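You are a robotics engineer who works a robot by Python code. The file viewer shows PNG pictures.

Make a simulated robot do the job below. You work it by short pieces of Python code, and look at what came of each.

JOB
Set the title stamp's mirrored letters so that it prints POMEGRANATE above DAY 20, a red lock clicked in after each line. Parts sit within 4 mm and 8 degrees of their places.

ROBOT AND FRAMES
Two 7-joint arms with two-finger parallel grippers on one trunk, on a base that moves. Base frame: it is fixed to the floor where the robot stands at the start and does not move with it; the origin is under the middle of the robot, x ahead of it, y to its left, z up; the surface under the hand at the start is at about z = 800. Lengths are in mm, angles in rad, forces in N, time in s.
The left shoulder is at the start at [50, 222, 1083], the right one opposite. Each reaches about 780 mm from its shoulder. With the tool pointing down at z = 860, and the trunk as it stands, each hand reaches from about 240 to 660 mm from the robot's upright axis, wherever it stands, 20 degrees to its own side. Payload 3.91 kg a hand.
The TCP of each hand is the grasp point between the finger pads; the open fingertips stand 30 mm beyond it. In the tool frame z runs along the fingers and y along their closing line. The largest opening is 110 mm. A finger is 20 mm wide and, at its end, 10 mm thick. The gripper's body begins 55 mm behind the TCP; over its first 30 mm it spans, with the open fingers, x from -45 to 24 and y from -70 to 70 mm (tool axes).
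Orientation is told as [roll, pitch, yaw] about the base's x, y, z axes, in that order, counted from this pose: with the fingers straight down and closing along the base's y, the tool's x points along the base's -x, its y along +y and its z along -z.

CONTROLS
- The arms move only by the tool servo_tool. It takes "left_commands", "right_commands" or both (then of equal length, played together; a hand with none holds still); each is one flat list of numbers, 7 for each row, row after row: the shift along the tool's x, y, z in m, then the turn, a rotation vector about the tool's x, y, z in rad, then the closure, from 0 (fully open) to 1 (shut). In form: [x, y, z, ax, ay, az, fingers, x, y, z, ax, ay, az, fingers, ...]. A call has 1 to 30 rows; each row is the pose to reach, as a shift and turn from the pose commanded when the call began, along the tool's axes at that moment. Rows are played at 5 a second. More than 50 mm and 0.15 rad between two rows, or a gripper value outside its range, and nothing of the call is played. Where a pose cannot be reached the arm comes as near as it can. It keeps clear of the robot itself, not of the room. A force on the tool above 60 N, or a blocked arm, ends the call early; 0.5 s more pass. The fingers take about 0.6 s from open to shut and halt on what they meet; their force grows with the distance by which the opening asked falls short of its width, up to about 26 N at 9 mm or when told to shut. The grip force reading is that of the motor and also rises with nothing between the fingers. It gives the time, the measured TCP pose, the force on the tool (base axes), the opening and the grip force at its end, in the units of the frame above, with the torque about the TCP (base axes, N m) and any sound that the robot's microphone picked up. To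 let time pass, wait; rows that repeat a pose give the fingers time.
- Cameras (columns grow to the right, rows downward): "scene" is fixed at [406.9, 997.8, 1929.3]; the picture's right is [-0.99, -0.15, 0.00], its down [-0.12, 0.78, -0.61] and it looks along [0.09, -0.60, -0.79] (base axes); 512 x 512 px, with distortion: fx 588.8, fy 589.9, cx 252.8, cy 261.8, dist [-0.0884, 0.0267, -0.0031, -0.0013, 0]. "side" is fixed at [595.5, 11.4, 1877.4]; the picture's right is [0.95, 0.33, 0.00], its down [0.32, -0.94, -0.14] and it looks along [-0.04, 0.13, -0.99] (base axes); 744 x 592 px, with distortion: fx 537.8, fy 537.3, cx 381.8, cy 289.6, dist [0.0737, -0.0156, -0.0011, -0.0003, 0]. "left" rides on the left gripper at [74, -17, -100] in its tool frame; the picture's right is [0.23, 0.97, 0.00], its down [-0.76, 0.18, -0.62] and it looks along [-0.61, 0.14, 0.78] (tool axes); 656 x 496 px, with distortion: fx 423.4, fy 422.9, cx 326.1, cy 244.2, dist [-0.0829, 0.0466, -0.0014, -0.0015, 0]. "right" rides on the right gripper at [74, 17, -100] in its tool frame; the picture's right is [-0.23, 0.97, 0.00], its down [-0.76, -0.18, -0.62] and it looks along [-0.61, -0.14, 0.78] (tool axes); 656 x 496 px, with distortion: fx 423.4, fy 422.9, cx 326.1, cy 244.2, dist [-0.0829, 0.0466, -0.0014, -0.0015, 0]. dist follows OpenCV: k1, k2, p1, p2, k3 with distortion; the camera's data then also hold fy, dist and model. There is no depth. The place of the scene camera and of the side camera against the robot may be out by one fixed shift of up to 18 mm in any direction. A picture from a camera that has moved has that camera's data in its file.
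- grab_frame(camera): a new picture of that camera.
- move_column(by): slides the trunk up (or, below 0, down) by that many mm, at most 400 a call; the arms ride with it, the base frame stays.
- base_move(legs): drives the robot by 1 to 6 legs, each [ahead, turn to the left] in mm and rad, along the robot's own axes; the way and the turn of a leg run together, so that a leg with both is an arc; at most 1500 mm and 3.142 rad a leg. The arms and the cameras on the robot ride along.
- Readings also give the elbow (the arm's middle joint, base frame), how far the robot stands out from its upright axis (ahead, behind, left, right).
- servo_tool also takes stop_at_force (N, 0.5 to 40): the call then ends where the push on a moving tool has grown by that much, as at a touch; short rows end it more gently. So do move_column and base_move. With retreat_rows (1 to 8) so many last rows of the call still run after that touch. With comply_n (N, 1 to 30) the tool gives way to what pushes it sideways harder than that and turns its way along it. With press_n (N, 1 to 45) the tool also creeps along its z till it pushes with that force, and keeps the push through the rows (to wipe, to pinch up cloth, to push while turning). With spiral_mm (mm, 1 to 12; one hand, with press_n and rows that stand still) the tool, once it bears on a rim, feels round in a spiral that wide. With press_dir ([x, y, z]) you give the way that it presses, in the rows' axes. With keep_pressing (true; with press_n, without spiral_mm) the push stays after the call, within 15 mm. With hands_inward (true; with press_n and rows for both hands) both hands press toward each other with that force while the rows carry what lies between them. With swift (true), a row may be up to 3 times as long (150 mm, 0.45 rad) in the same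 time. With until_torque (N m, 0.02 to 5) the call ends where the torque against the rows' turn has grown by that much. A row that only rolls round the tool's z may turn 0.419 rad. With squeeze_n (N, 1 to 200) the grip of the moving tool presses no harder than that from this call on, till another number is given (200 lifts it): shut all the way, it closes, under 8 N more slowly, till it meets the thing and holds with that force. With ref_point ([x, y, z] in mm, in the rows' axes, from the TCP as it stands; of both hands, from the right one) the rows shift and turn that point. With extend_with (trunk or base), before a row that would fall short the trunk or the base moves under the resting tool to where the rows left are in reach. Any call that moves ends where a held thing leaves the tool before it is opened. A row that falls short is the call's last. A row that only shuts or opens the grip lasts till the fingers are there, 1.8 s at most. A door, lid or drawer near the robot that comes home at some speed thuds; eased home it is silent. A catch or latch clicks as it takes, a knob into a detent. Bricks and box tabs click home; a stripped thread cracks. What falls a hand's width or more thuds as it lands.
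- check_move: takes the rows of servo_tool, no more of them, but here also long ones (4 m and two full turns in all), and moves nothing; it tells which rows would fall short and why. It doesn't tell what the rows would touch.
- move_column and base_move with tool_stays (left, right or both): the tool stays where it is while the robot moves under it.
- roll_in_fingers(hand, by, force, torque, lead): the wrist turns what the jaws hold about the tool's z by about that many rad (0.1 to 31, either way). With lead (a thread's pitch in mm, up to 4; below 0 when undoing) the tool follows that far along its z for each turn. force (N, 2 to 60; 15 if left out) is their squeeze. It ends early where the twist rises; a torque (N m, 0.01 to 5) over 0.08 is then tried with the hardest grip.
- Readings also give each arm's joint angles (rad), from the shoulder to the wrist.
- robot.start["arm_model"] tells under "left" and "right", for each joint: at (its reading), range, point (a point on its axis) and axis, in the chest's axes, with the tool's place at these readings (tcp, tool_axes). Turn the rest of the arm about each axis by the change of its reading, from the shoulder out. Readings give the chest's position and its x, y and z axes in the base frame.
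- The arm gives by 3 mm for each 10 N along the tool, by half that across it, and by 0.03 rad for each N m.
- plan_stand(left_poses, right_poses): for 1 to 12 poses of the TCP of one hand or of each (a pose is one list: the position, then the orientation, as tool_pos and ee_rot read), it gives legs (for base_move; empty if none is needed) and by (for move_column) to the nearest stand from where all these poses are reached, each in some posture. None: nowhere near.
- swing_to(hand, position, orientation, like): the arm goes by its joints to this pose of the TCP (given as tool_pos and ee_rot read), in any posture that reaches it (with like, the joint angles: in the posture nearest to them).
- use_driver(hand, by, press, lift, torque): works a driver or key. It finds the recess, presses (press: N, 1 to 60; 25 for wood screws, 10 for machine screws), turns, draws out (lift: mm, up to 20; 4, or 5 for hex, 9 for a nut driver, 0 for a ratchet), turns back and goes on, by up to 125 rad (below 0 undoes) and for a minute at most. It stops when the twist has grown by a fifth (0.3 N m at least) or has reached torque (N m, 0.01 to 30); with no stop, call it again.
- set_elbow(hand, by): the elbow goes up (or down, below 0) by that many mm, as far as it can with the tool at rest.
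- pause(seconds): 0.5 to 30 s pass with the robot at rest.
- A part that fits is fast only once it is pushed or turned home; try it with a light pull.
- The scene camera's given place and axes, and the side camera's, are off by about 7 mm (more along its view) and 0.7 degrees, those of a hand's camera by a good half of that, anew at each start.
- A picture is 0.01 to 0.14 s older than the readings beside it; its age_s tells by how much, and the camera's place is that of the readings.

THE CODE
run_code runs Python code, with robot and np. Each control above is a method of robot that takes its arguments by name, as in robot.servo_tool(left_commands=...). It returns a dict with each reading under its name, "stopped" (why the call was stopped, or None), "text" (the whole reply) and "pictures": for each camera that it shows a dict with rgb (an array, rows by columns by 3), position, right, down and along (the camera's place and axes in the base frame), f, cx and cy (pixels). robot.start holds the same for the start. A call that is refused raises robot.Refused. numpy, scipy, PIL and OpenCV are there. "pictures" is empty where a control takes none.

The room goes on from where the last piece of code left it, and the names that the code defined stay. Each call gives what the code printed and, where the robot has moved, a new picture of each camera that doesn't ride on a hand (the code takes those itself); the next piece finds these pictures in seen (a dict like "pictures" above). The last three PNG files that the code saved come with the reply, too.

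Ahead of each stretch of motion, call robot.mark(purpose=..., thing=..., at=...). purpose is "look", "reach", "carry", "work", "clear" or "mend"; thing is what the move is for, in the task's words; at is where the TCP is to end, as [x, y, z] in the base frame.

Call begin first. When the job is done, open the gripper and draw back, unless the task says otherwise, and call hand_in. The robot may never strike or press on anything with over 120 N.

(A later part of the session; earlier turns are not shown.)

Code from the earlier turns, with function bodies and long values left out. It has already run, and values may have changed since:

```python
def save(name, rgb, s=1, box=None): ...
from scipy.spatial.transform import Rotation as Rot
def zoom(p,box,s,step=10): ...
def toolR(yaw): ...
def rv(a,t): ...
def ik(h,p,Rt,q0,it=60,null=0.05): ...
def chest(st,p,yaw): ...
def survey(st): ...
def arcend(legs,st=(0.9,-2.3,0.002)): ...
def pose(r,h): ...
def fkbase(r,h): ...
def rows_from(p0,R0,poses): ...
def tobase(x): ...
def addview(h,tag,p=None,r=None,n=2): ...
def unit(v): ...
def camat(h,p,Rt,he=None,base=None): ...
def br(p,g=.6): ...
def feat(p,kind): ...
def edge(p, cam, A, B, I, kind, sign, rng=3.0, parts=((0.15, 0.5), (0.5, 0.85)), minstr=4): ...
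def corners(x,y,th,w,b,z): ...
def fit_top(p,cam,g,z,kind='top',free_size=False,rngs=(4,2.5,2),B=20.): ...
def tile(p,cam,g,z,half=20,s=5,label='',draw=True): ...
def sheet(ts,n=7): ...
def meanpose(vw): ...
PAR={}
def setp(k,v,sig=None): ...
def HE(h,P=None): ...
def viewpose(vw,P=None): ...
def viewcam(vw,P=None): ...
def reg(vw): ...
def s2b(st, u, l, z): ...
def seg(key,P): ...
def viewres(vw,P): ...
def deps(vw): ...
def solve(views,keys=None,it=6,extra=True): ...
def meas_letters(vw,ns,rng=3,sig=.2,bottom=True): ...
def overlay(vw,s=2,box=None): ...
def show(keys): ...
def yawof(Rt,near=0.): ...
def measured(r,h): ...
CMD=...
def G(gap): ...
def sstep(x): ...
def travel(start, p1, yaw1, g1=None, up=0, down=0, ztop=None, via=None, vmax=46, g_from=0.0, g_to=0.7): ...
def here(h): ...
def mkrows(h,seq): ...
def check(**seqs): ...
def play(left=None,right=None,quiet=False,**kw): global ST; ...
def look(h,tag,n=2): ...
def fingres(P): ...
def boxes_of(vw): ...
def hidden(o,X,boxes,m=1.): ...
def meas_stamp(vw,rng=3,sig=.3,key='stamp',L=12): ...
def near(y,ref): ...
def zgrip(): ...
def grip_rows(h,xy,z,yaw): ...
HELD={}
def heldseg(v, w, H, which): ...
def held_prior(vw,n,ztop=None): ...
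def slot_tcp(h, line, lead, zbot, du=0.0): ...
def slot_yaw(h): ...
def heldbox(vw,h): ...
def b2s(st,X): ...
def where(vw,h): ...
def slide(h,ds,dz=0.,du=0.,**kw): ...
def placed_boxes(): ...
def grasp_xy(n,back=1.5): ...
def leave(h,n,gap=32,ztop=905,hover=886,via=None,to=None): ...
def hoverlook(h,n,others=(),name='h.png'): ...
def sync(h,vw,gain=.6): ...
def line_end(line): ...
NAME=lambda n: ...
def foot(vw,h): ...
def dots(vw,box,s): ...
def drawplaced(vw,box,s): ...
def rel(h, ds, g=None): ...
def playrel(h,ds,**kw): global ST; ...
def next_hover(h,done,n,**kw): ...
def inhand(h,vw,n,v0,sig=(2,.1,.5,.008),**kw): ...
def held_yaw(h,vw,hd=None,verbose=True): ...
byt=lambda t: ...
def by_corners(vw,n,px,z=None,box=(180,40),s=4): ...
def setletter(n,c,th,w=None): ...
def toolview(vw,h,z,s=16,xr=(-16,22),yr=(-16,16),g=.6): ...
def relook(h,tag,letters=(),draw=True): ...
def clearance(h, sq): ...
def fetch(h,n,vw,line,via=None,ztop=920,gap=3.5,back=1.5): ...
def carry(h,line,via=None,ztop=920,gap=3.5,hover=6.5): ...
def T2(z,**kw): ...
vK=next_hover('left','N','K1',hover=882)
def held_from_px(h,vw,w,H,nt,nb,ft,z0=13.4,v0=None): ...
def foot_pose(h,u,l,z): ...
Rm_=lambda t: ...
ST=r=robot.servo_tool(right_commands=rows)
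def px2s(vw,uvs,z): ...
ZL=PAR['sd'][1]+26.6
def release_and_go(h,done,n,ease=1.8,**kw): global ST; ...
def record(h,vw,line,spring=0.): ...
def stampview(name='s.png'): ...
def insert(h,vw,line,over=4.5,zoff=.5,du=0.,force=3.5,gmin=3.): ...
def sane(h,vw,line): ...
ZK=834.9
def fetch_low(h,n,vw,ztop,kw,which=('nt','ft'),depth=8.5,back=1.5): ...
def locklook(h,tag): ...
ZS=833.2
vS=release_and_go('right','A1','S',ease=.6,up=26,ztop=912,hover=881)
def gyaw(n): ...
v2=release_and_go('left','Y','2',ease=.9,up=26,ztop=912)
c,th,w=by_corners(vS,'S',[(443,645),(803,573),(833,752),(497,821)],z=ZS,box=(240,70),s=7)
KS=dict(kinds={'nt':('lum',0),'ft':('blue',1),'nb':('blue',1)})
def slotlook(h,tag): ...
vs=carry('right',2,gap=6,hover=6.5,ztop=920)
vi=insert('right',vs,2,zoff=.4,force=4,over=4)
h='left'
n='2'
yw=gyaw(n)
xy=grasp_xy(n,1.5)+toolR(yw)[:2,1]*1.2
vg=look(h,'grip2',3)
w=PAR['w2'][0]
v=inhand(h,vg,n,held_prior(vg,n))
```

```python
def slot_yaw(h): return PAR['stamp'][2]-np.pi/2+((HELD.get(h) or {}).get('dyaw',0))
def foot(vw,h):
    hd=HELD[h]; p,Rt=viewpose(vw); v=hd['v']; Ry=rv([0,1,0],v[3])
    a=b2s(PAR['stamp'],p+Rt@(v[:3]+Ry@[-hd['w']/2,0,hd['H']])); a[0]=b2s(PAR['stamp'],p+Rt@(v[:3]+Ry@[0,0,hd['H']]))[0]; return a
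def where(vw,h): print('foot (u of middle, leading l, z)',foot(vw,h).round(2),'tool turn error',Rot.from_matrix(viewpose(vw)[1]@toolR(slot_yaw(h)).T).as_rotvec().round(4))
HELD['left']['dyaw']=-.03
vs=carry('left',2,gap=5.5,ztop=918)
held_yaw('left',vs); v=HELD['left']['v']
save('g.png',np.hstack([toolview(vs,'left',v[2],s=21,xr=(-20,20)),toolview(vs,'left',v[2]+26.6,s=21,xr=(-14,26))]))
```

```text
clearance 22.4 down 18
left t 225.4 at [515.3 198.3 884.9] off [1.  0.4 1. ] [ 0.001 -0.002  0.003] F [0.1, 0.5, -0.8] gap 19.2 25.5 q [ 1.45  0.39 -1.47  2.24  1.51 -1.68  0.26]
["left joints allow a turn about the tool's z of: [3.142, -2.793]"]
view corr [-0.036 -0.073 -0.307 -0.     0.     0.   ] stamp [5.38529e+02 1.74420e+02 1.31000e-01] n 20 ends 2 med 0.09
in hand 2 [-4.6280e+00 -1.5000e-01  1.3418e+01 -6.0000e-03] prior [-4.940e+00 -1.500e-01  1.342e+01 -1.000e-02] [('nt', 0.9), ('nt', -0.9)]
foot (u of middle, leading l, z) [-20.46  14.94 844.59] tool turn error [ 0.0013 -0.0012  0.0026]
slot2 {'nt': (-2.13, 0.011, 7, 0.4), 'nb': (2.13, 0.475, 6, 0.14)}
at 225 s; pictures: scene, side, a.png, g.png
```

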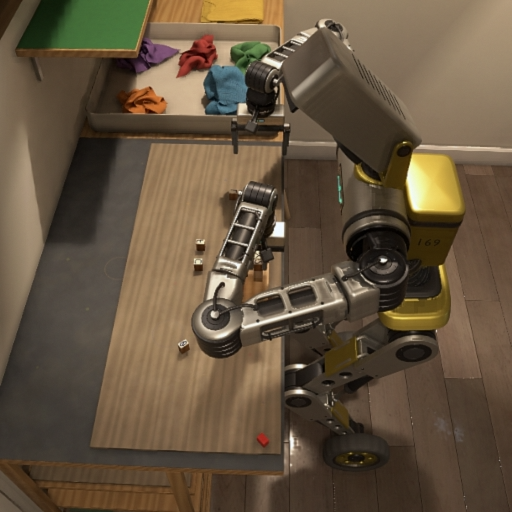

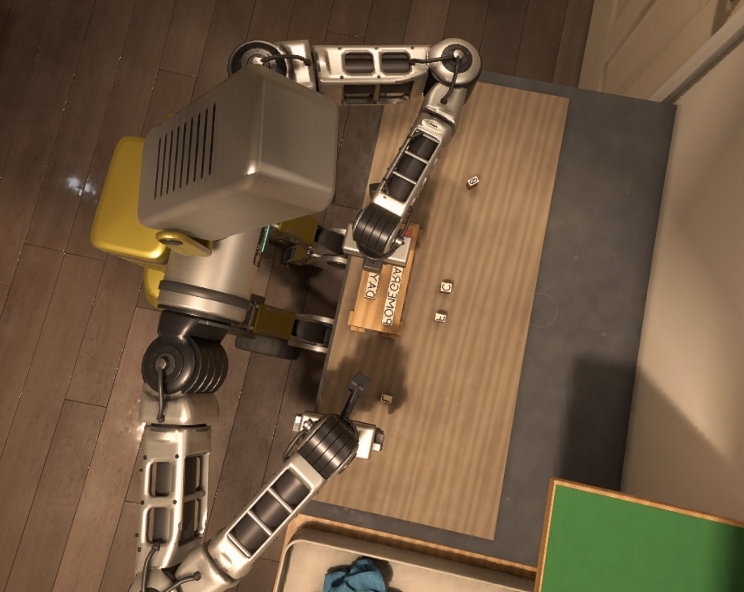

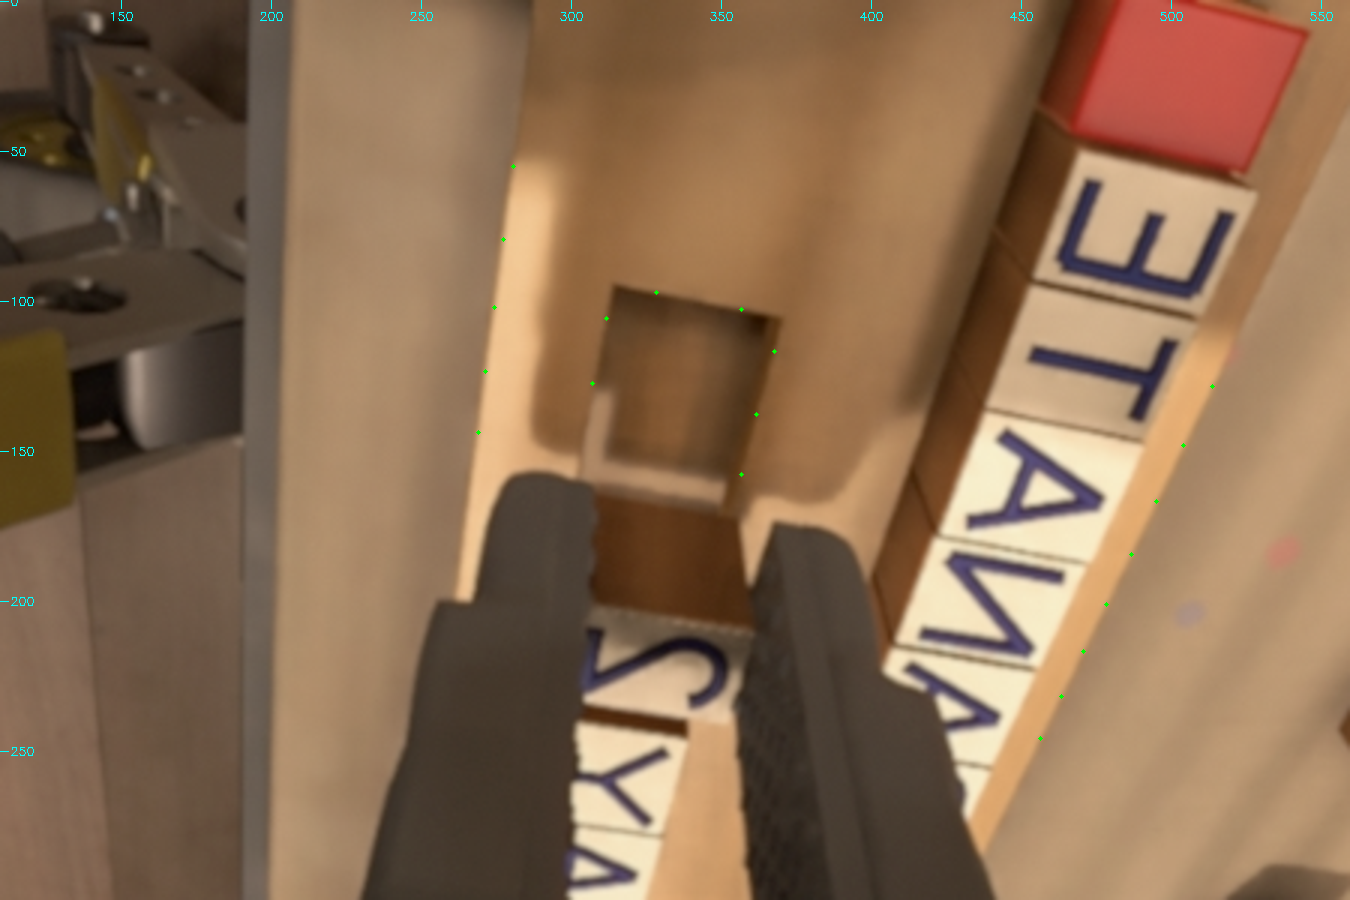

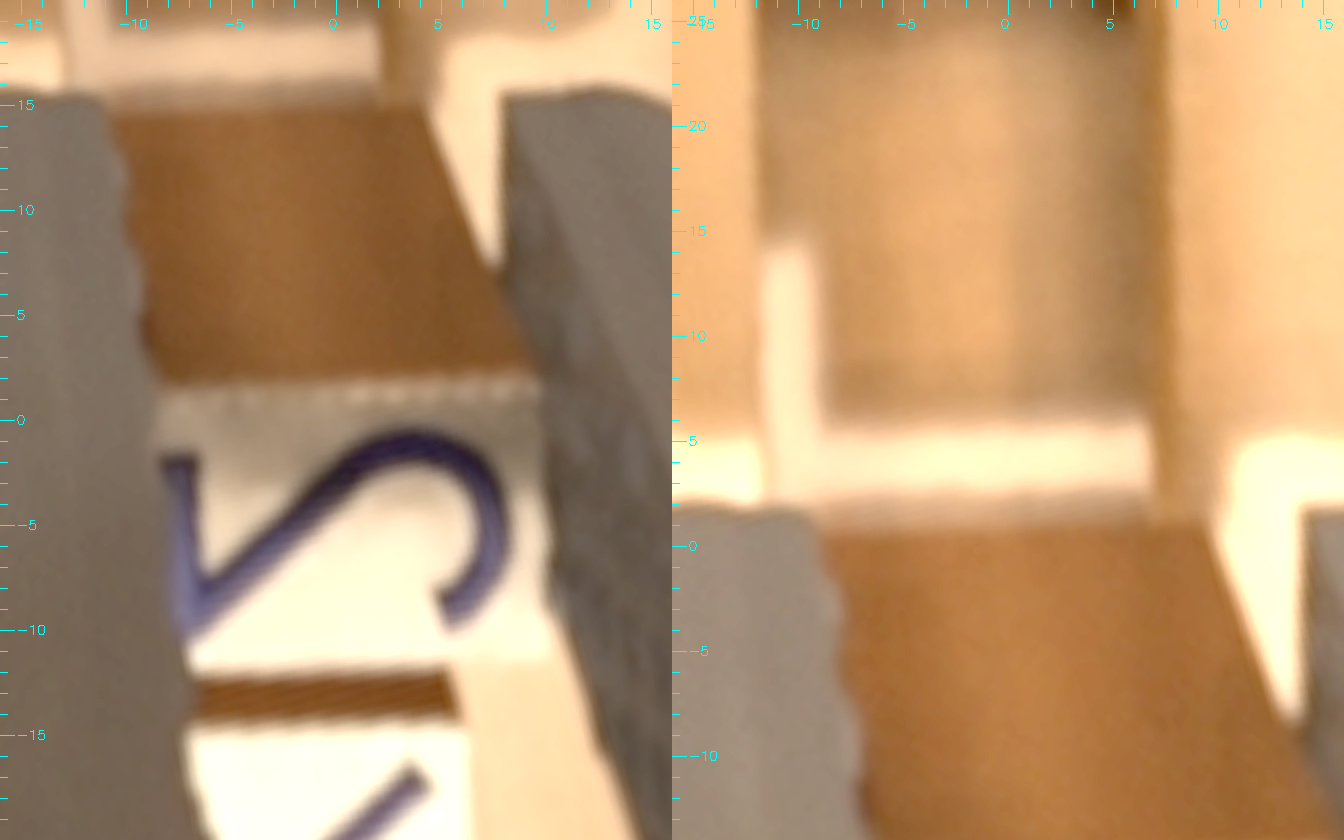

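```python
HELD['left']['v'][1]=-.33
vi=insert('left',vs,2,zoff=.6,force=4.5,over=4)
```

```text
left t 228.6 at [515.2 192.6 867.3] F [-0.4, 3.2, 0.7] gap 19.2 25.8
["stopped in row 14 (left hand): the force on the tool changed by as much as was asked; the commanded pose now lies on the row's line, as far along as the tool got"]
view corr [ 0.175 -0.003  0.249  0.     0.     0.   ] stamp [5.38417e+02 1.74422e+02 1.31000e-01] n 19 ends 2 med 0.22
in hand 2 [-4.6040e+00 -1.5000e-01  1.3418e+01 -6.0000e-03] prior [-4.940e+00 -1.500e-01  1.342e+01 -1.000e-02] [('nt', 0.8), ('nt', -0.8)]
foot (u of middle, leading l, z) [-21.05   9.67 827.42] tool turn error [ 0.0058 -0.0013  0.0014]
wanted -21.0 9.69 827.52
at 229 s; pictures: scene, side, a.png
```

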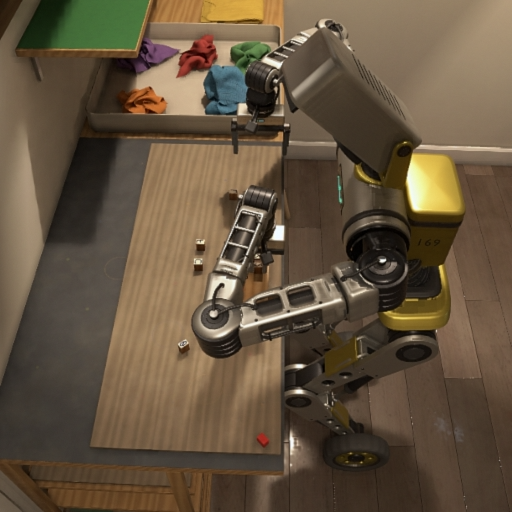

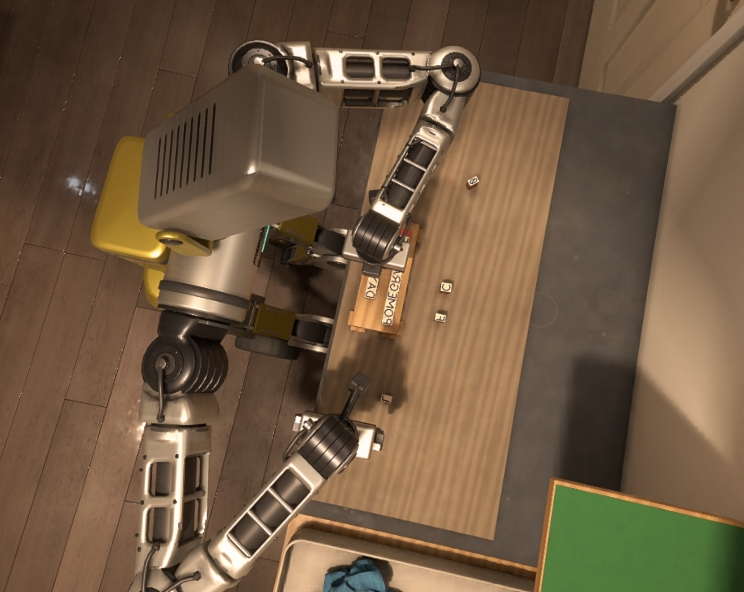

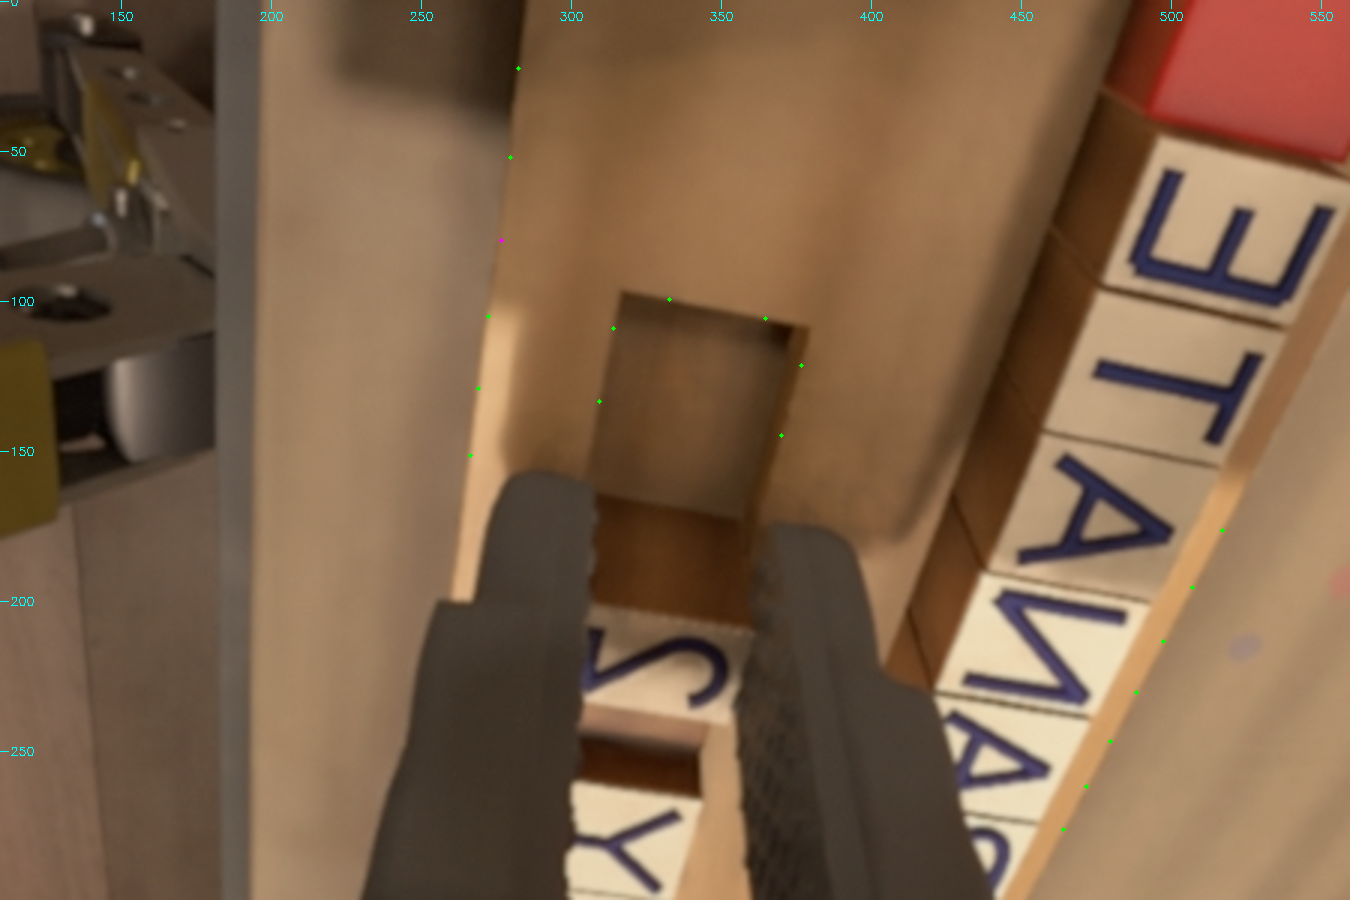

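```python
print(px2s(vi,[(301,260),(343,266)],ZL).round(2))
record('left',vi,2,spring=1.2)
v0=release_and_go('left','2','0',ease=1.0,up=26,ztop=912)
stampview()
```

```text
[[-26.96  -2.72 854.12]
 [-11.43  -2.59 854.12]]
('2', 2, 10.865914108992554, 12.527037999424888, 26.63110199063692)
left t 231.5 None off [ 0.1 -1.4 -0.5] [-0.3, 0.5, -0.2] 31.9 []
0 moved [-0.041  0.031 -0.011] w [12.09] view [ 0.348 -0.007  0.476  0.    -0.     0.   ] res [ 0.4  0.2  0.2  0.1  0.2  0.3 -0.2  0.2  0.3  0.2] cmd err [ 0.7 -1.4  0.6]
at 231 s; pictures: scene, side, h.png, s.png
```

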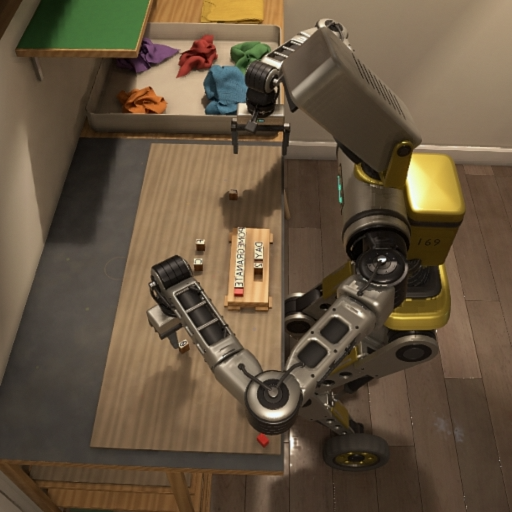

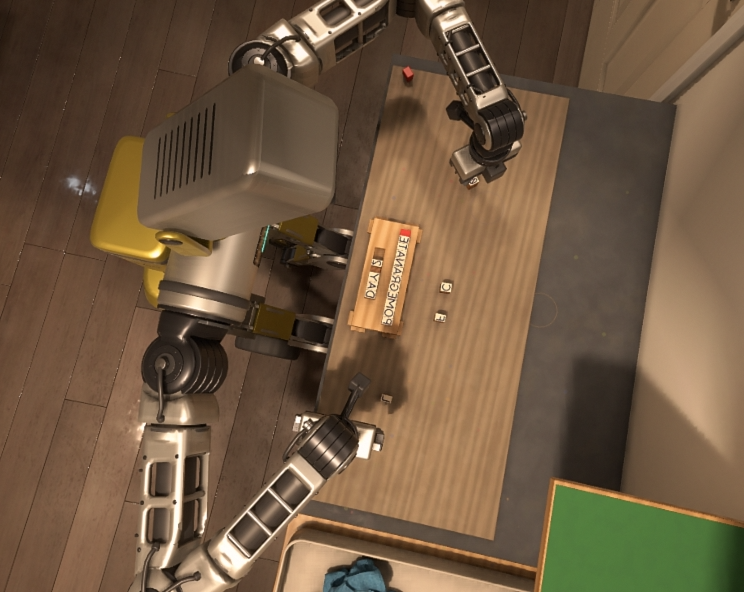

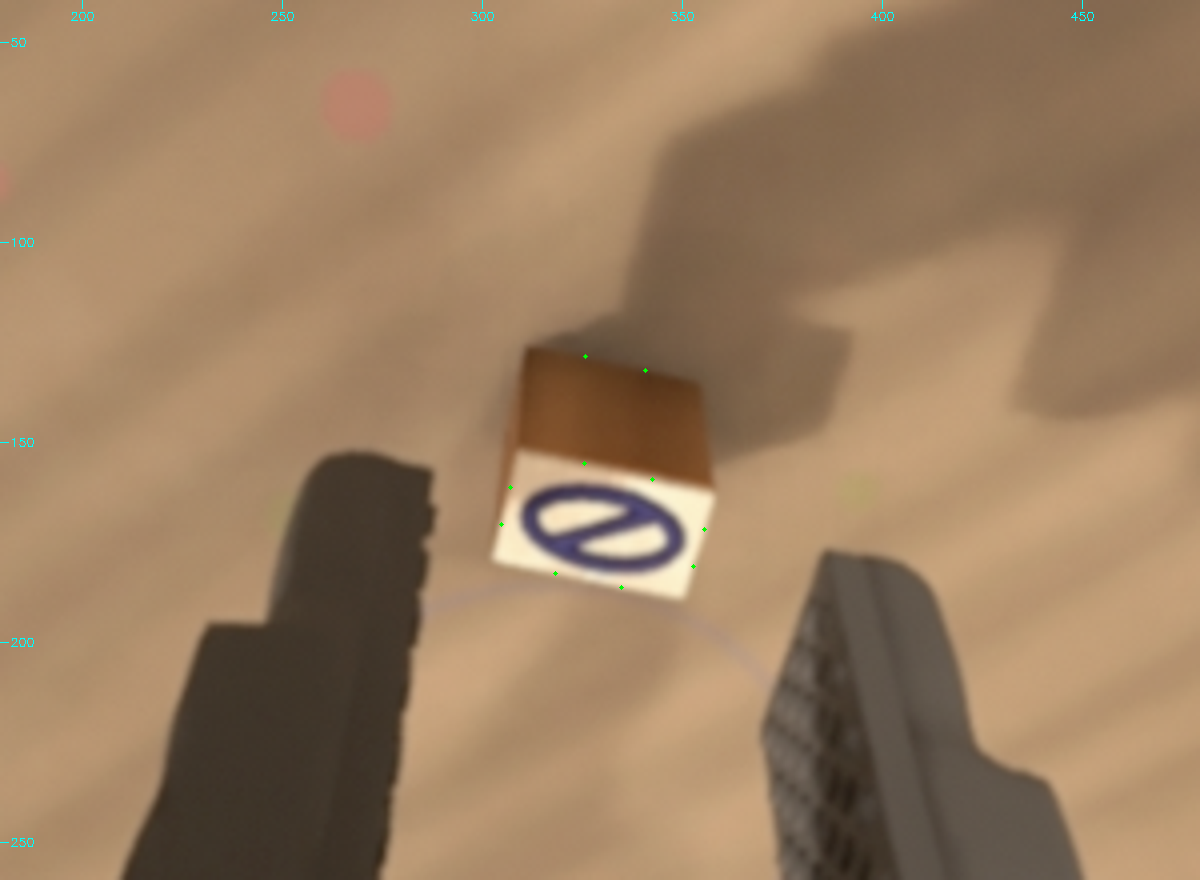

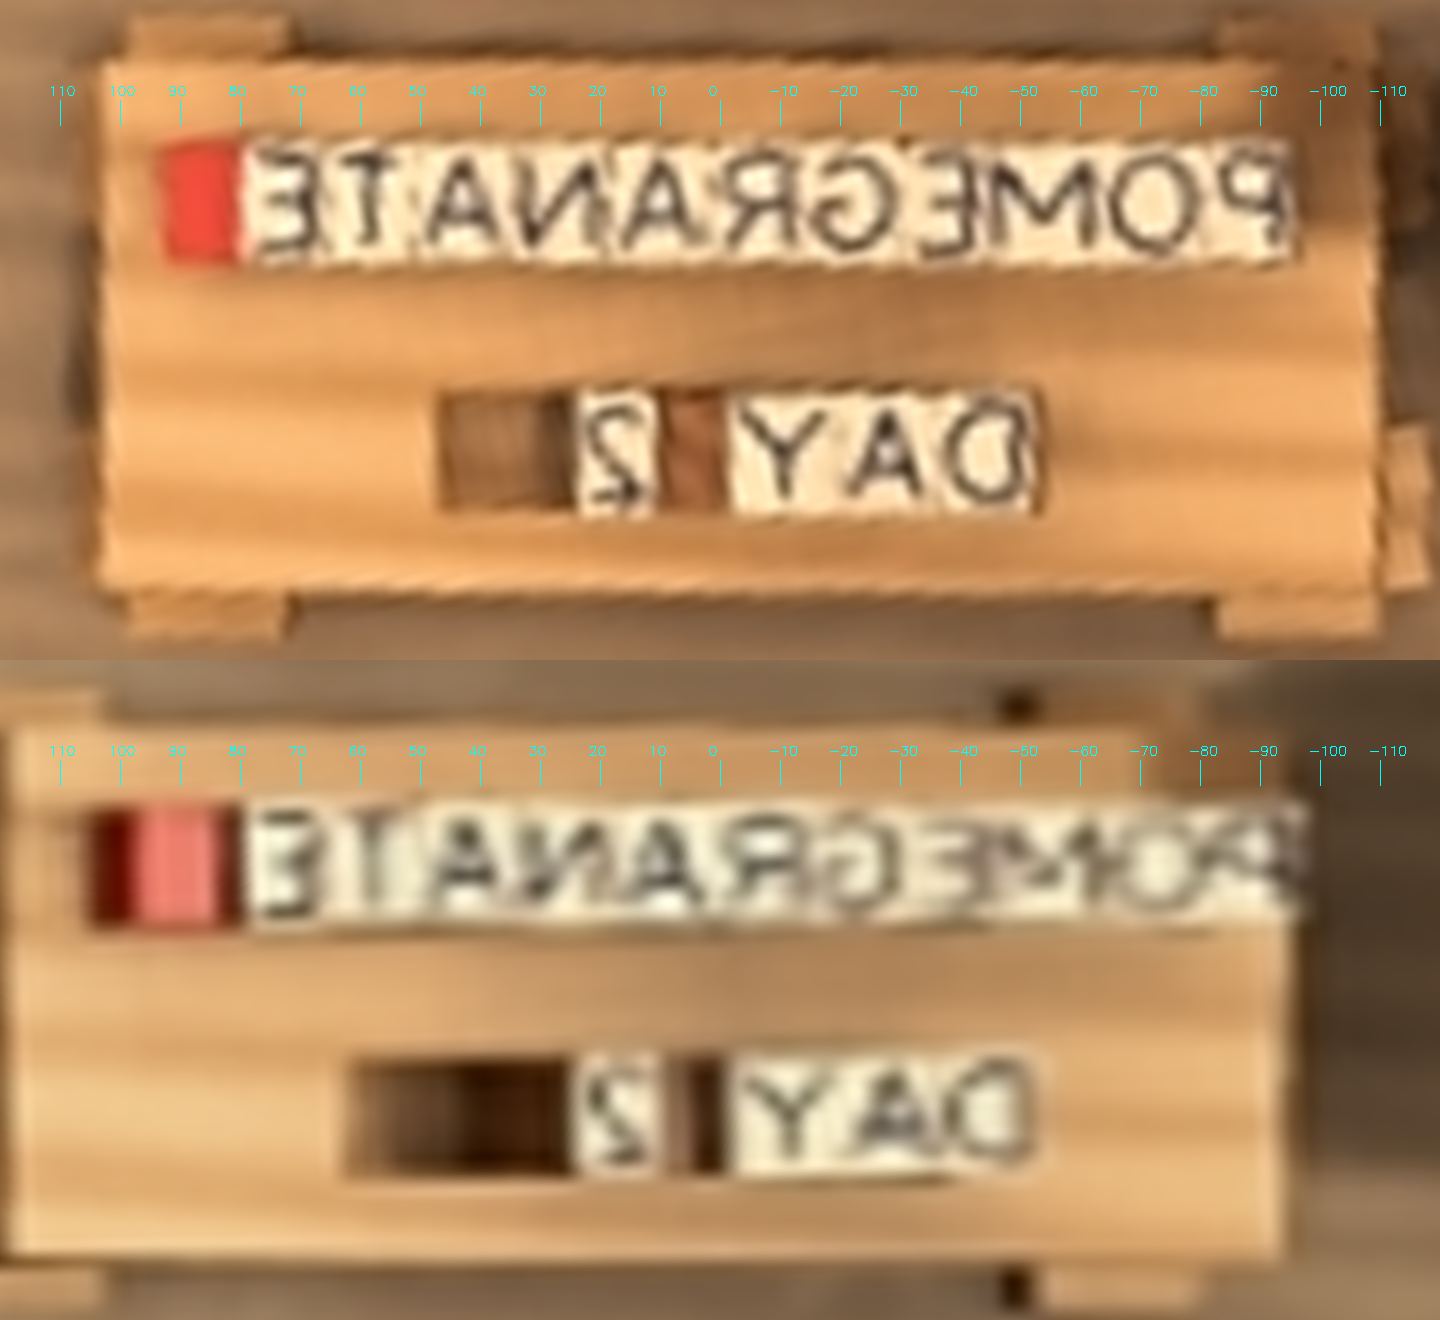

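```python
vs=fetch('left','0',v0,2,gap=5.5,ztop=918)
held_yaw('left',byt('grip0'))
if sane('left',vs,2): vi=insert('left',vs,2,zoff=.6,force=4.5,over=4.5)
```

```text
left t 232.8 at [635.3 413.4 853.3] off [-1.5  1.1 -0.9] [-0.    -0.004  0.001] F [0.1, 0.3, -0.3] gap 18.8 25.9 q [ 1.35  0.96 -1.41  1.92  1.44 -1.59  0.06]
["left joints allow a turn about the tool's z of: [2.967, -2.967]"]
in hand 0 [-5.9530e+00 -1.5000e-01  1.2975e+01 -3.0000e-03] prior [-6.68 -0.15 12.8   0.  ] [('nt', 0.0), ('nt', -0.0), ('nb', 0.4), ('nb', 0.0), ('ft', 1.6), ('ft', 1.5)]
finger set back by 2.3
clearance 21.4 down 18
left t 235.1 at [511.4 213.8 882.3] off [-1.   1.5 -1.1] [-0.006  0.001  0.005] F [-0.3, 0.1, 0.6] gap 18.8 25.4 q [ 1.43  0.45 -1.46  2.28  1.51 -1.68  0.27]
["left joints allow a turn about the tool's z of: [3.142, -2.793]"]
view corr [-0.006 -0.271 -0.235  0.     0.     0.   ] stamp [5.38421e+02 1.74596e+02 1.30000e-01] n 19 ends 6 med 0.24
in hand 0 [-5.7880e+00 -1.5000e-01  1.2975e+01 -3.0000e-03] prior [-5.95 -0.15 12.97 -0.  ] [('nt', 0.4), ('nt', -0.4)]
foot (u of middle, leading l, z) [-21.35  30.06 842.57] tool turn error [-0.0046  0.0013  0.006 ]
grip0 {'nt': (0.58, 0.067, 7, 0.06), 'nb': (-0.46, 0.029, 7, -0.02)}
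sane True
left t 238.7 at [513.3 205.2 868.7] F [-0.3, 2.6, 0.6] gap 18.8 25.5
["stopped in row 14 (left hand): the force on the tool changed by as much as was asked; the commanded pose now lies on the row's line, as far along as the tool got"]
view corr [-0.069  0.216 -0.416  0.     0.     0.   ] stamp [5.38465e+02 1.74457e+02 1.30000e-01] n 15 ends 3 med 0.25
in hand 0 [-5.7570e+00 -1.5000e-01  1.2975e+01 -3.0000e-03] prior [-5.95 -0.15 12.97 -0.  ] [('nt', 0.3), ('nt', -0.3)]
foot (u of middle, leading l, z) [-20.85  22.05 828.45] tool turn error [0.0039 0.002  0.0056]
wanted -21.0 23.39 827.52
at 239 s; pictures: scene, side, a.png
```

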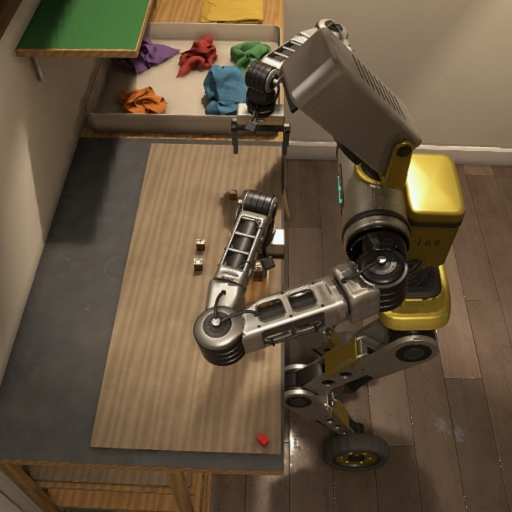

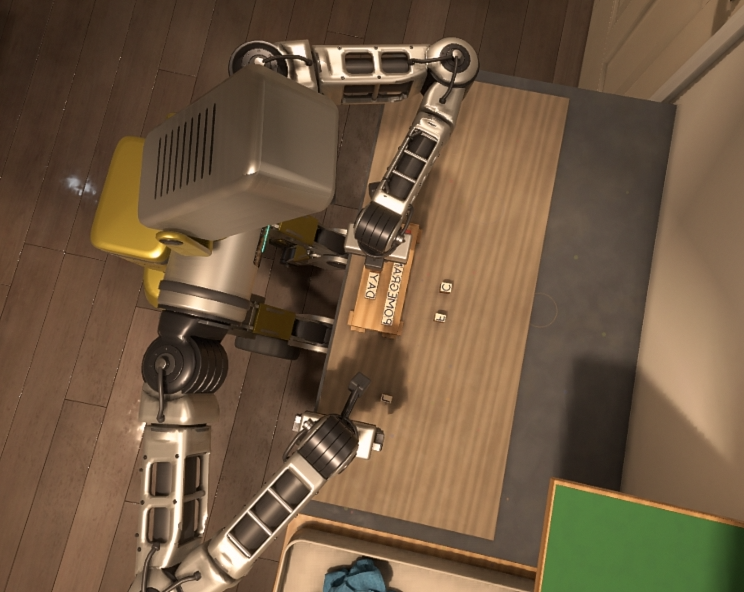

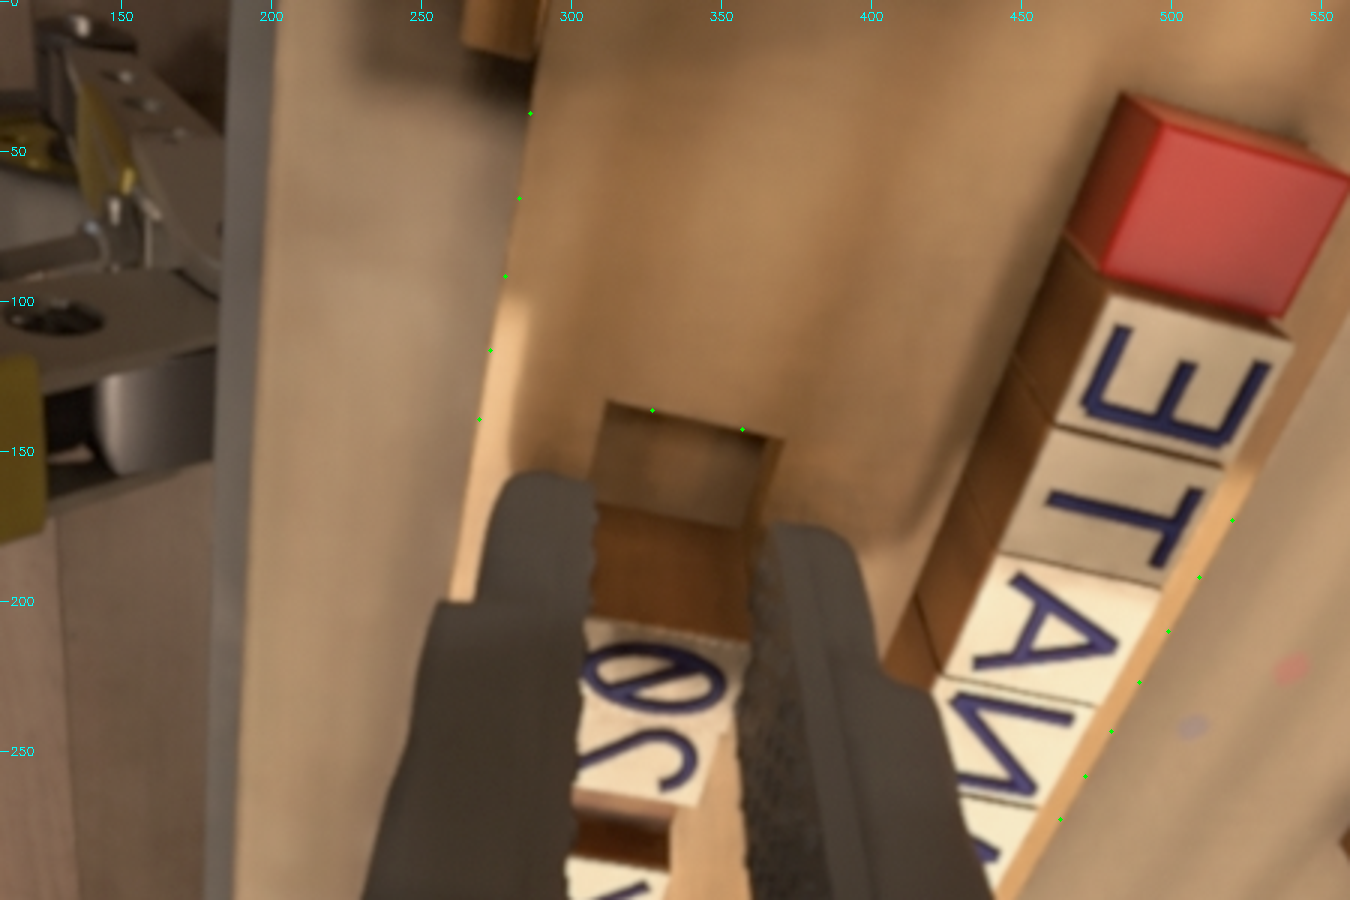

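```python
record('left',vi,2,spring=1.3)
vK=release_and_go('left','0','K2',ease=1.0,up=26,ztop=912,hover=882)
save('h.png',zoom(br(vK['p'],.8),(240,70,420,220),7))
stampview()
```

```text
('0', 2, 23.34793321142016, 12.089547711855388, 26.63110199063692)
left hand would fall short: row 9, 10, 11 (row 9: joint 4 at its end (1 is at the shoulder); short by 33.0 mm and 0.087 rad; another posture of the arm reaches the last pose; with extend_with the robot looks for a place from which the rows are in reach)
Traceback (most recent call last):
  File "code82", line 2, in <module>
    vK=release_and_go('left','0','K2',ease=1.0,up=26,ztop=912,hover=882)
  File "code55", line 20, in release_and_go
    if 'every row' not in t: print(t); raise RuntimeError('reach')
                                       ^^^^^^^^^^^^^^^^^^^^^^^^^^^
RuntimeError: reach
at 239 s; pictures: scene, side
```

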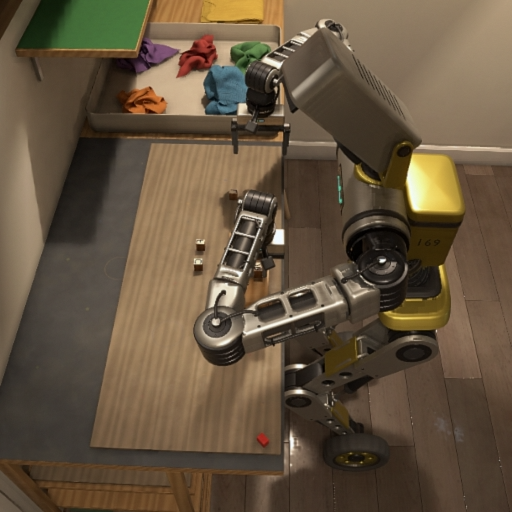

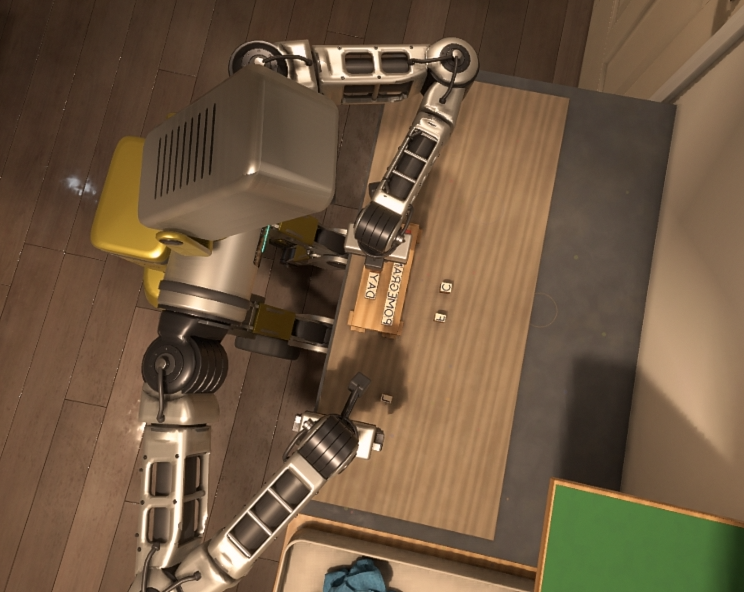

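```python
print(CMD['left'], grasp_xy('K2'), gyaw('K2'))
print(ST['text'])
```

```text
{'p': array([513.54557522, 205.44279123, 868.08492553]), 'R': array([[-1.32314890e-01,  9.91207542e-01, -6.15198605e-04],
       [ 9.91206962e-01,  1.32315536e-01,  1.16504147e-03],
       [ 1.23619823e-03, -4.55636806e-04, -9.99999132e-01]]), 'yaw': np.float64(-1.4380919017279408), 'g': 1.0} [447.30480921 587.47024103] -2.408554367752175
clock: 238.7
left_tool_pos: [513.9, 205.0, 868.4]
left_ee_rot: [0.0, 0.003, -1.434]
left_wrist_force: [-0.3, 2.6, 0.6]
left_torque: [0.08, 0.02, 0.01]
left_finger_gap: 18.8
left_finger_force: 25.5
left_joint angles: [1.407, 0.414, -1.499, 2.257, 1.461, -1.674, 0.279]
left_elbow: [534.3, 491.4, 1032.0]
right_tool_pos: [557.6, -111.0, 950.5]
right_ee_rot: [0.0, 0.001, -1.44]
right_wrist_force: [0.6, 0.0, -1.0]
right_torque: [-0.01, 0.02, -0.01]
right_finger_gap: 109.9
right_finger_force: 0.0
right_joint angles: [1.817, 1.396, -1.543, 2.417, -1.339, 1.716, -0.546]
right_elbow: [427.5, -362.7, 1093.3]
left joints allow a turn about the tool's z of: [3.142, -2.793]
trunk travel left (down, up): [-318.0, 164.0]
robot x, y, heading: [248.9, 129.5, 0.112]
stands out: [386.0, 293.0, 381.0, 573.0]
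chest position: [247.9, 131.4, 1077.1]
chest axes: [[0.9931, 0.1172, 0.0], [-0.1172, 0.9931, -0.0002], [0.0, 0.0002, 1.0]]
stopped in row 14 (left hand): the force on the tool changed by as much as was asked; the commanded pose now lies on the row's line, as far along as the tool got
at 239 s; pictures: none, as the robot has not moved
```

```python
h='left'; c=CMD[h]; y0=slot_yaw(h); to=[*grasp_xy('K2'),882]; yw=gyaw('K2')
for via in ([[530,400,912]],[[545,400,912]],[[560,410,912]],[[575,420,912]]):
    sq=travel((c['p'],y0,G(27)),to,yw,G(32),up=26,down=6,ztop=912,via=via,g_from=.15)
    sq2=sq+[(np.r_[to[:2],865.],yw,G(32))]
    t=robot.check_move(left_commands=mkrows(h,sq2))['text']
    print(via,len(sq),t[:400])
print(PAR['fing'], ZK-8.5+PAR['fing'][2])
```

```text
[[530, 400, 912]] 12 every row is in reach
[[545, 400, 912]] 12 every row is in reach
[[560, 410, 912]] 12 every row is in reach
[[575, 420, 912]] 13 every row is in reach
[ 9.68397092  0.95241404 25.07294909] 851.472949091397
at 239 s; pictures: scene, side
```

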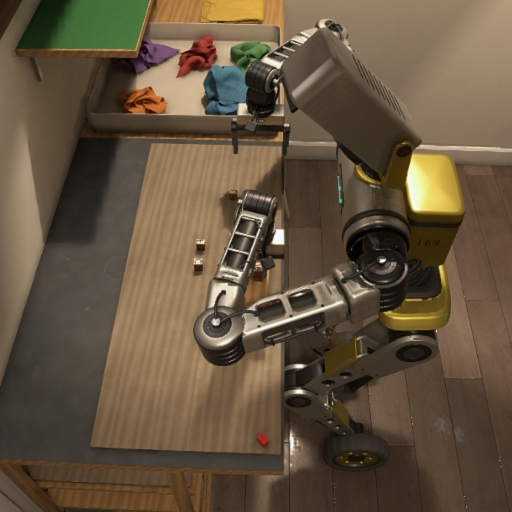

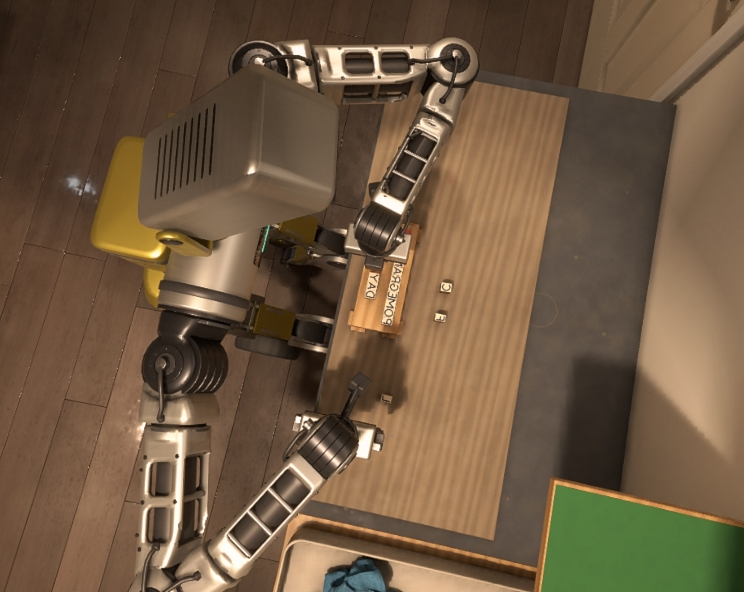

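```python
vK=release_and_go('left','0','K2',ease=1.0,up=26,ztop=912,hover=882,via=[[545,400,912]])
save('h.png',zoom(br(vK['p'],.8),(240,70,420,220),7))
stampview()
```

```text
left t 242.1 None off [-0.1 -1.5 -1.1] [-0.1, -0.8, -0.1] 31.9 []
at 242 s; pictures: scene, side, h.png, s.png
```

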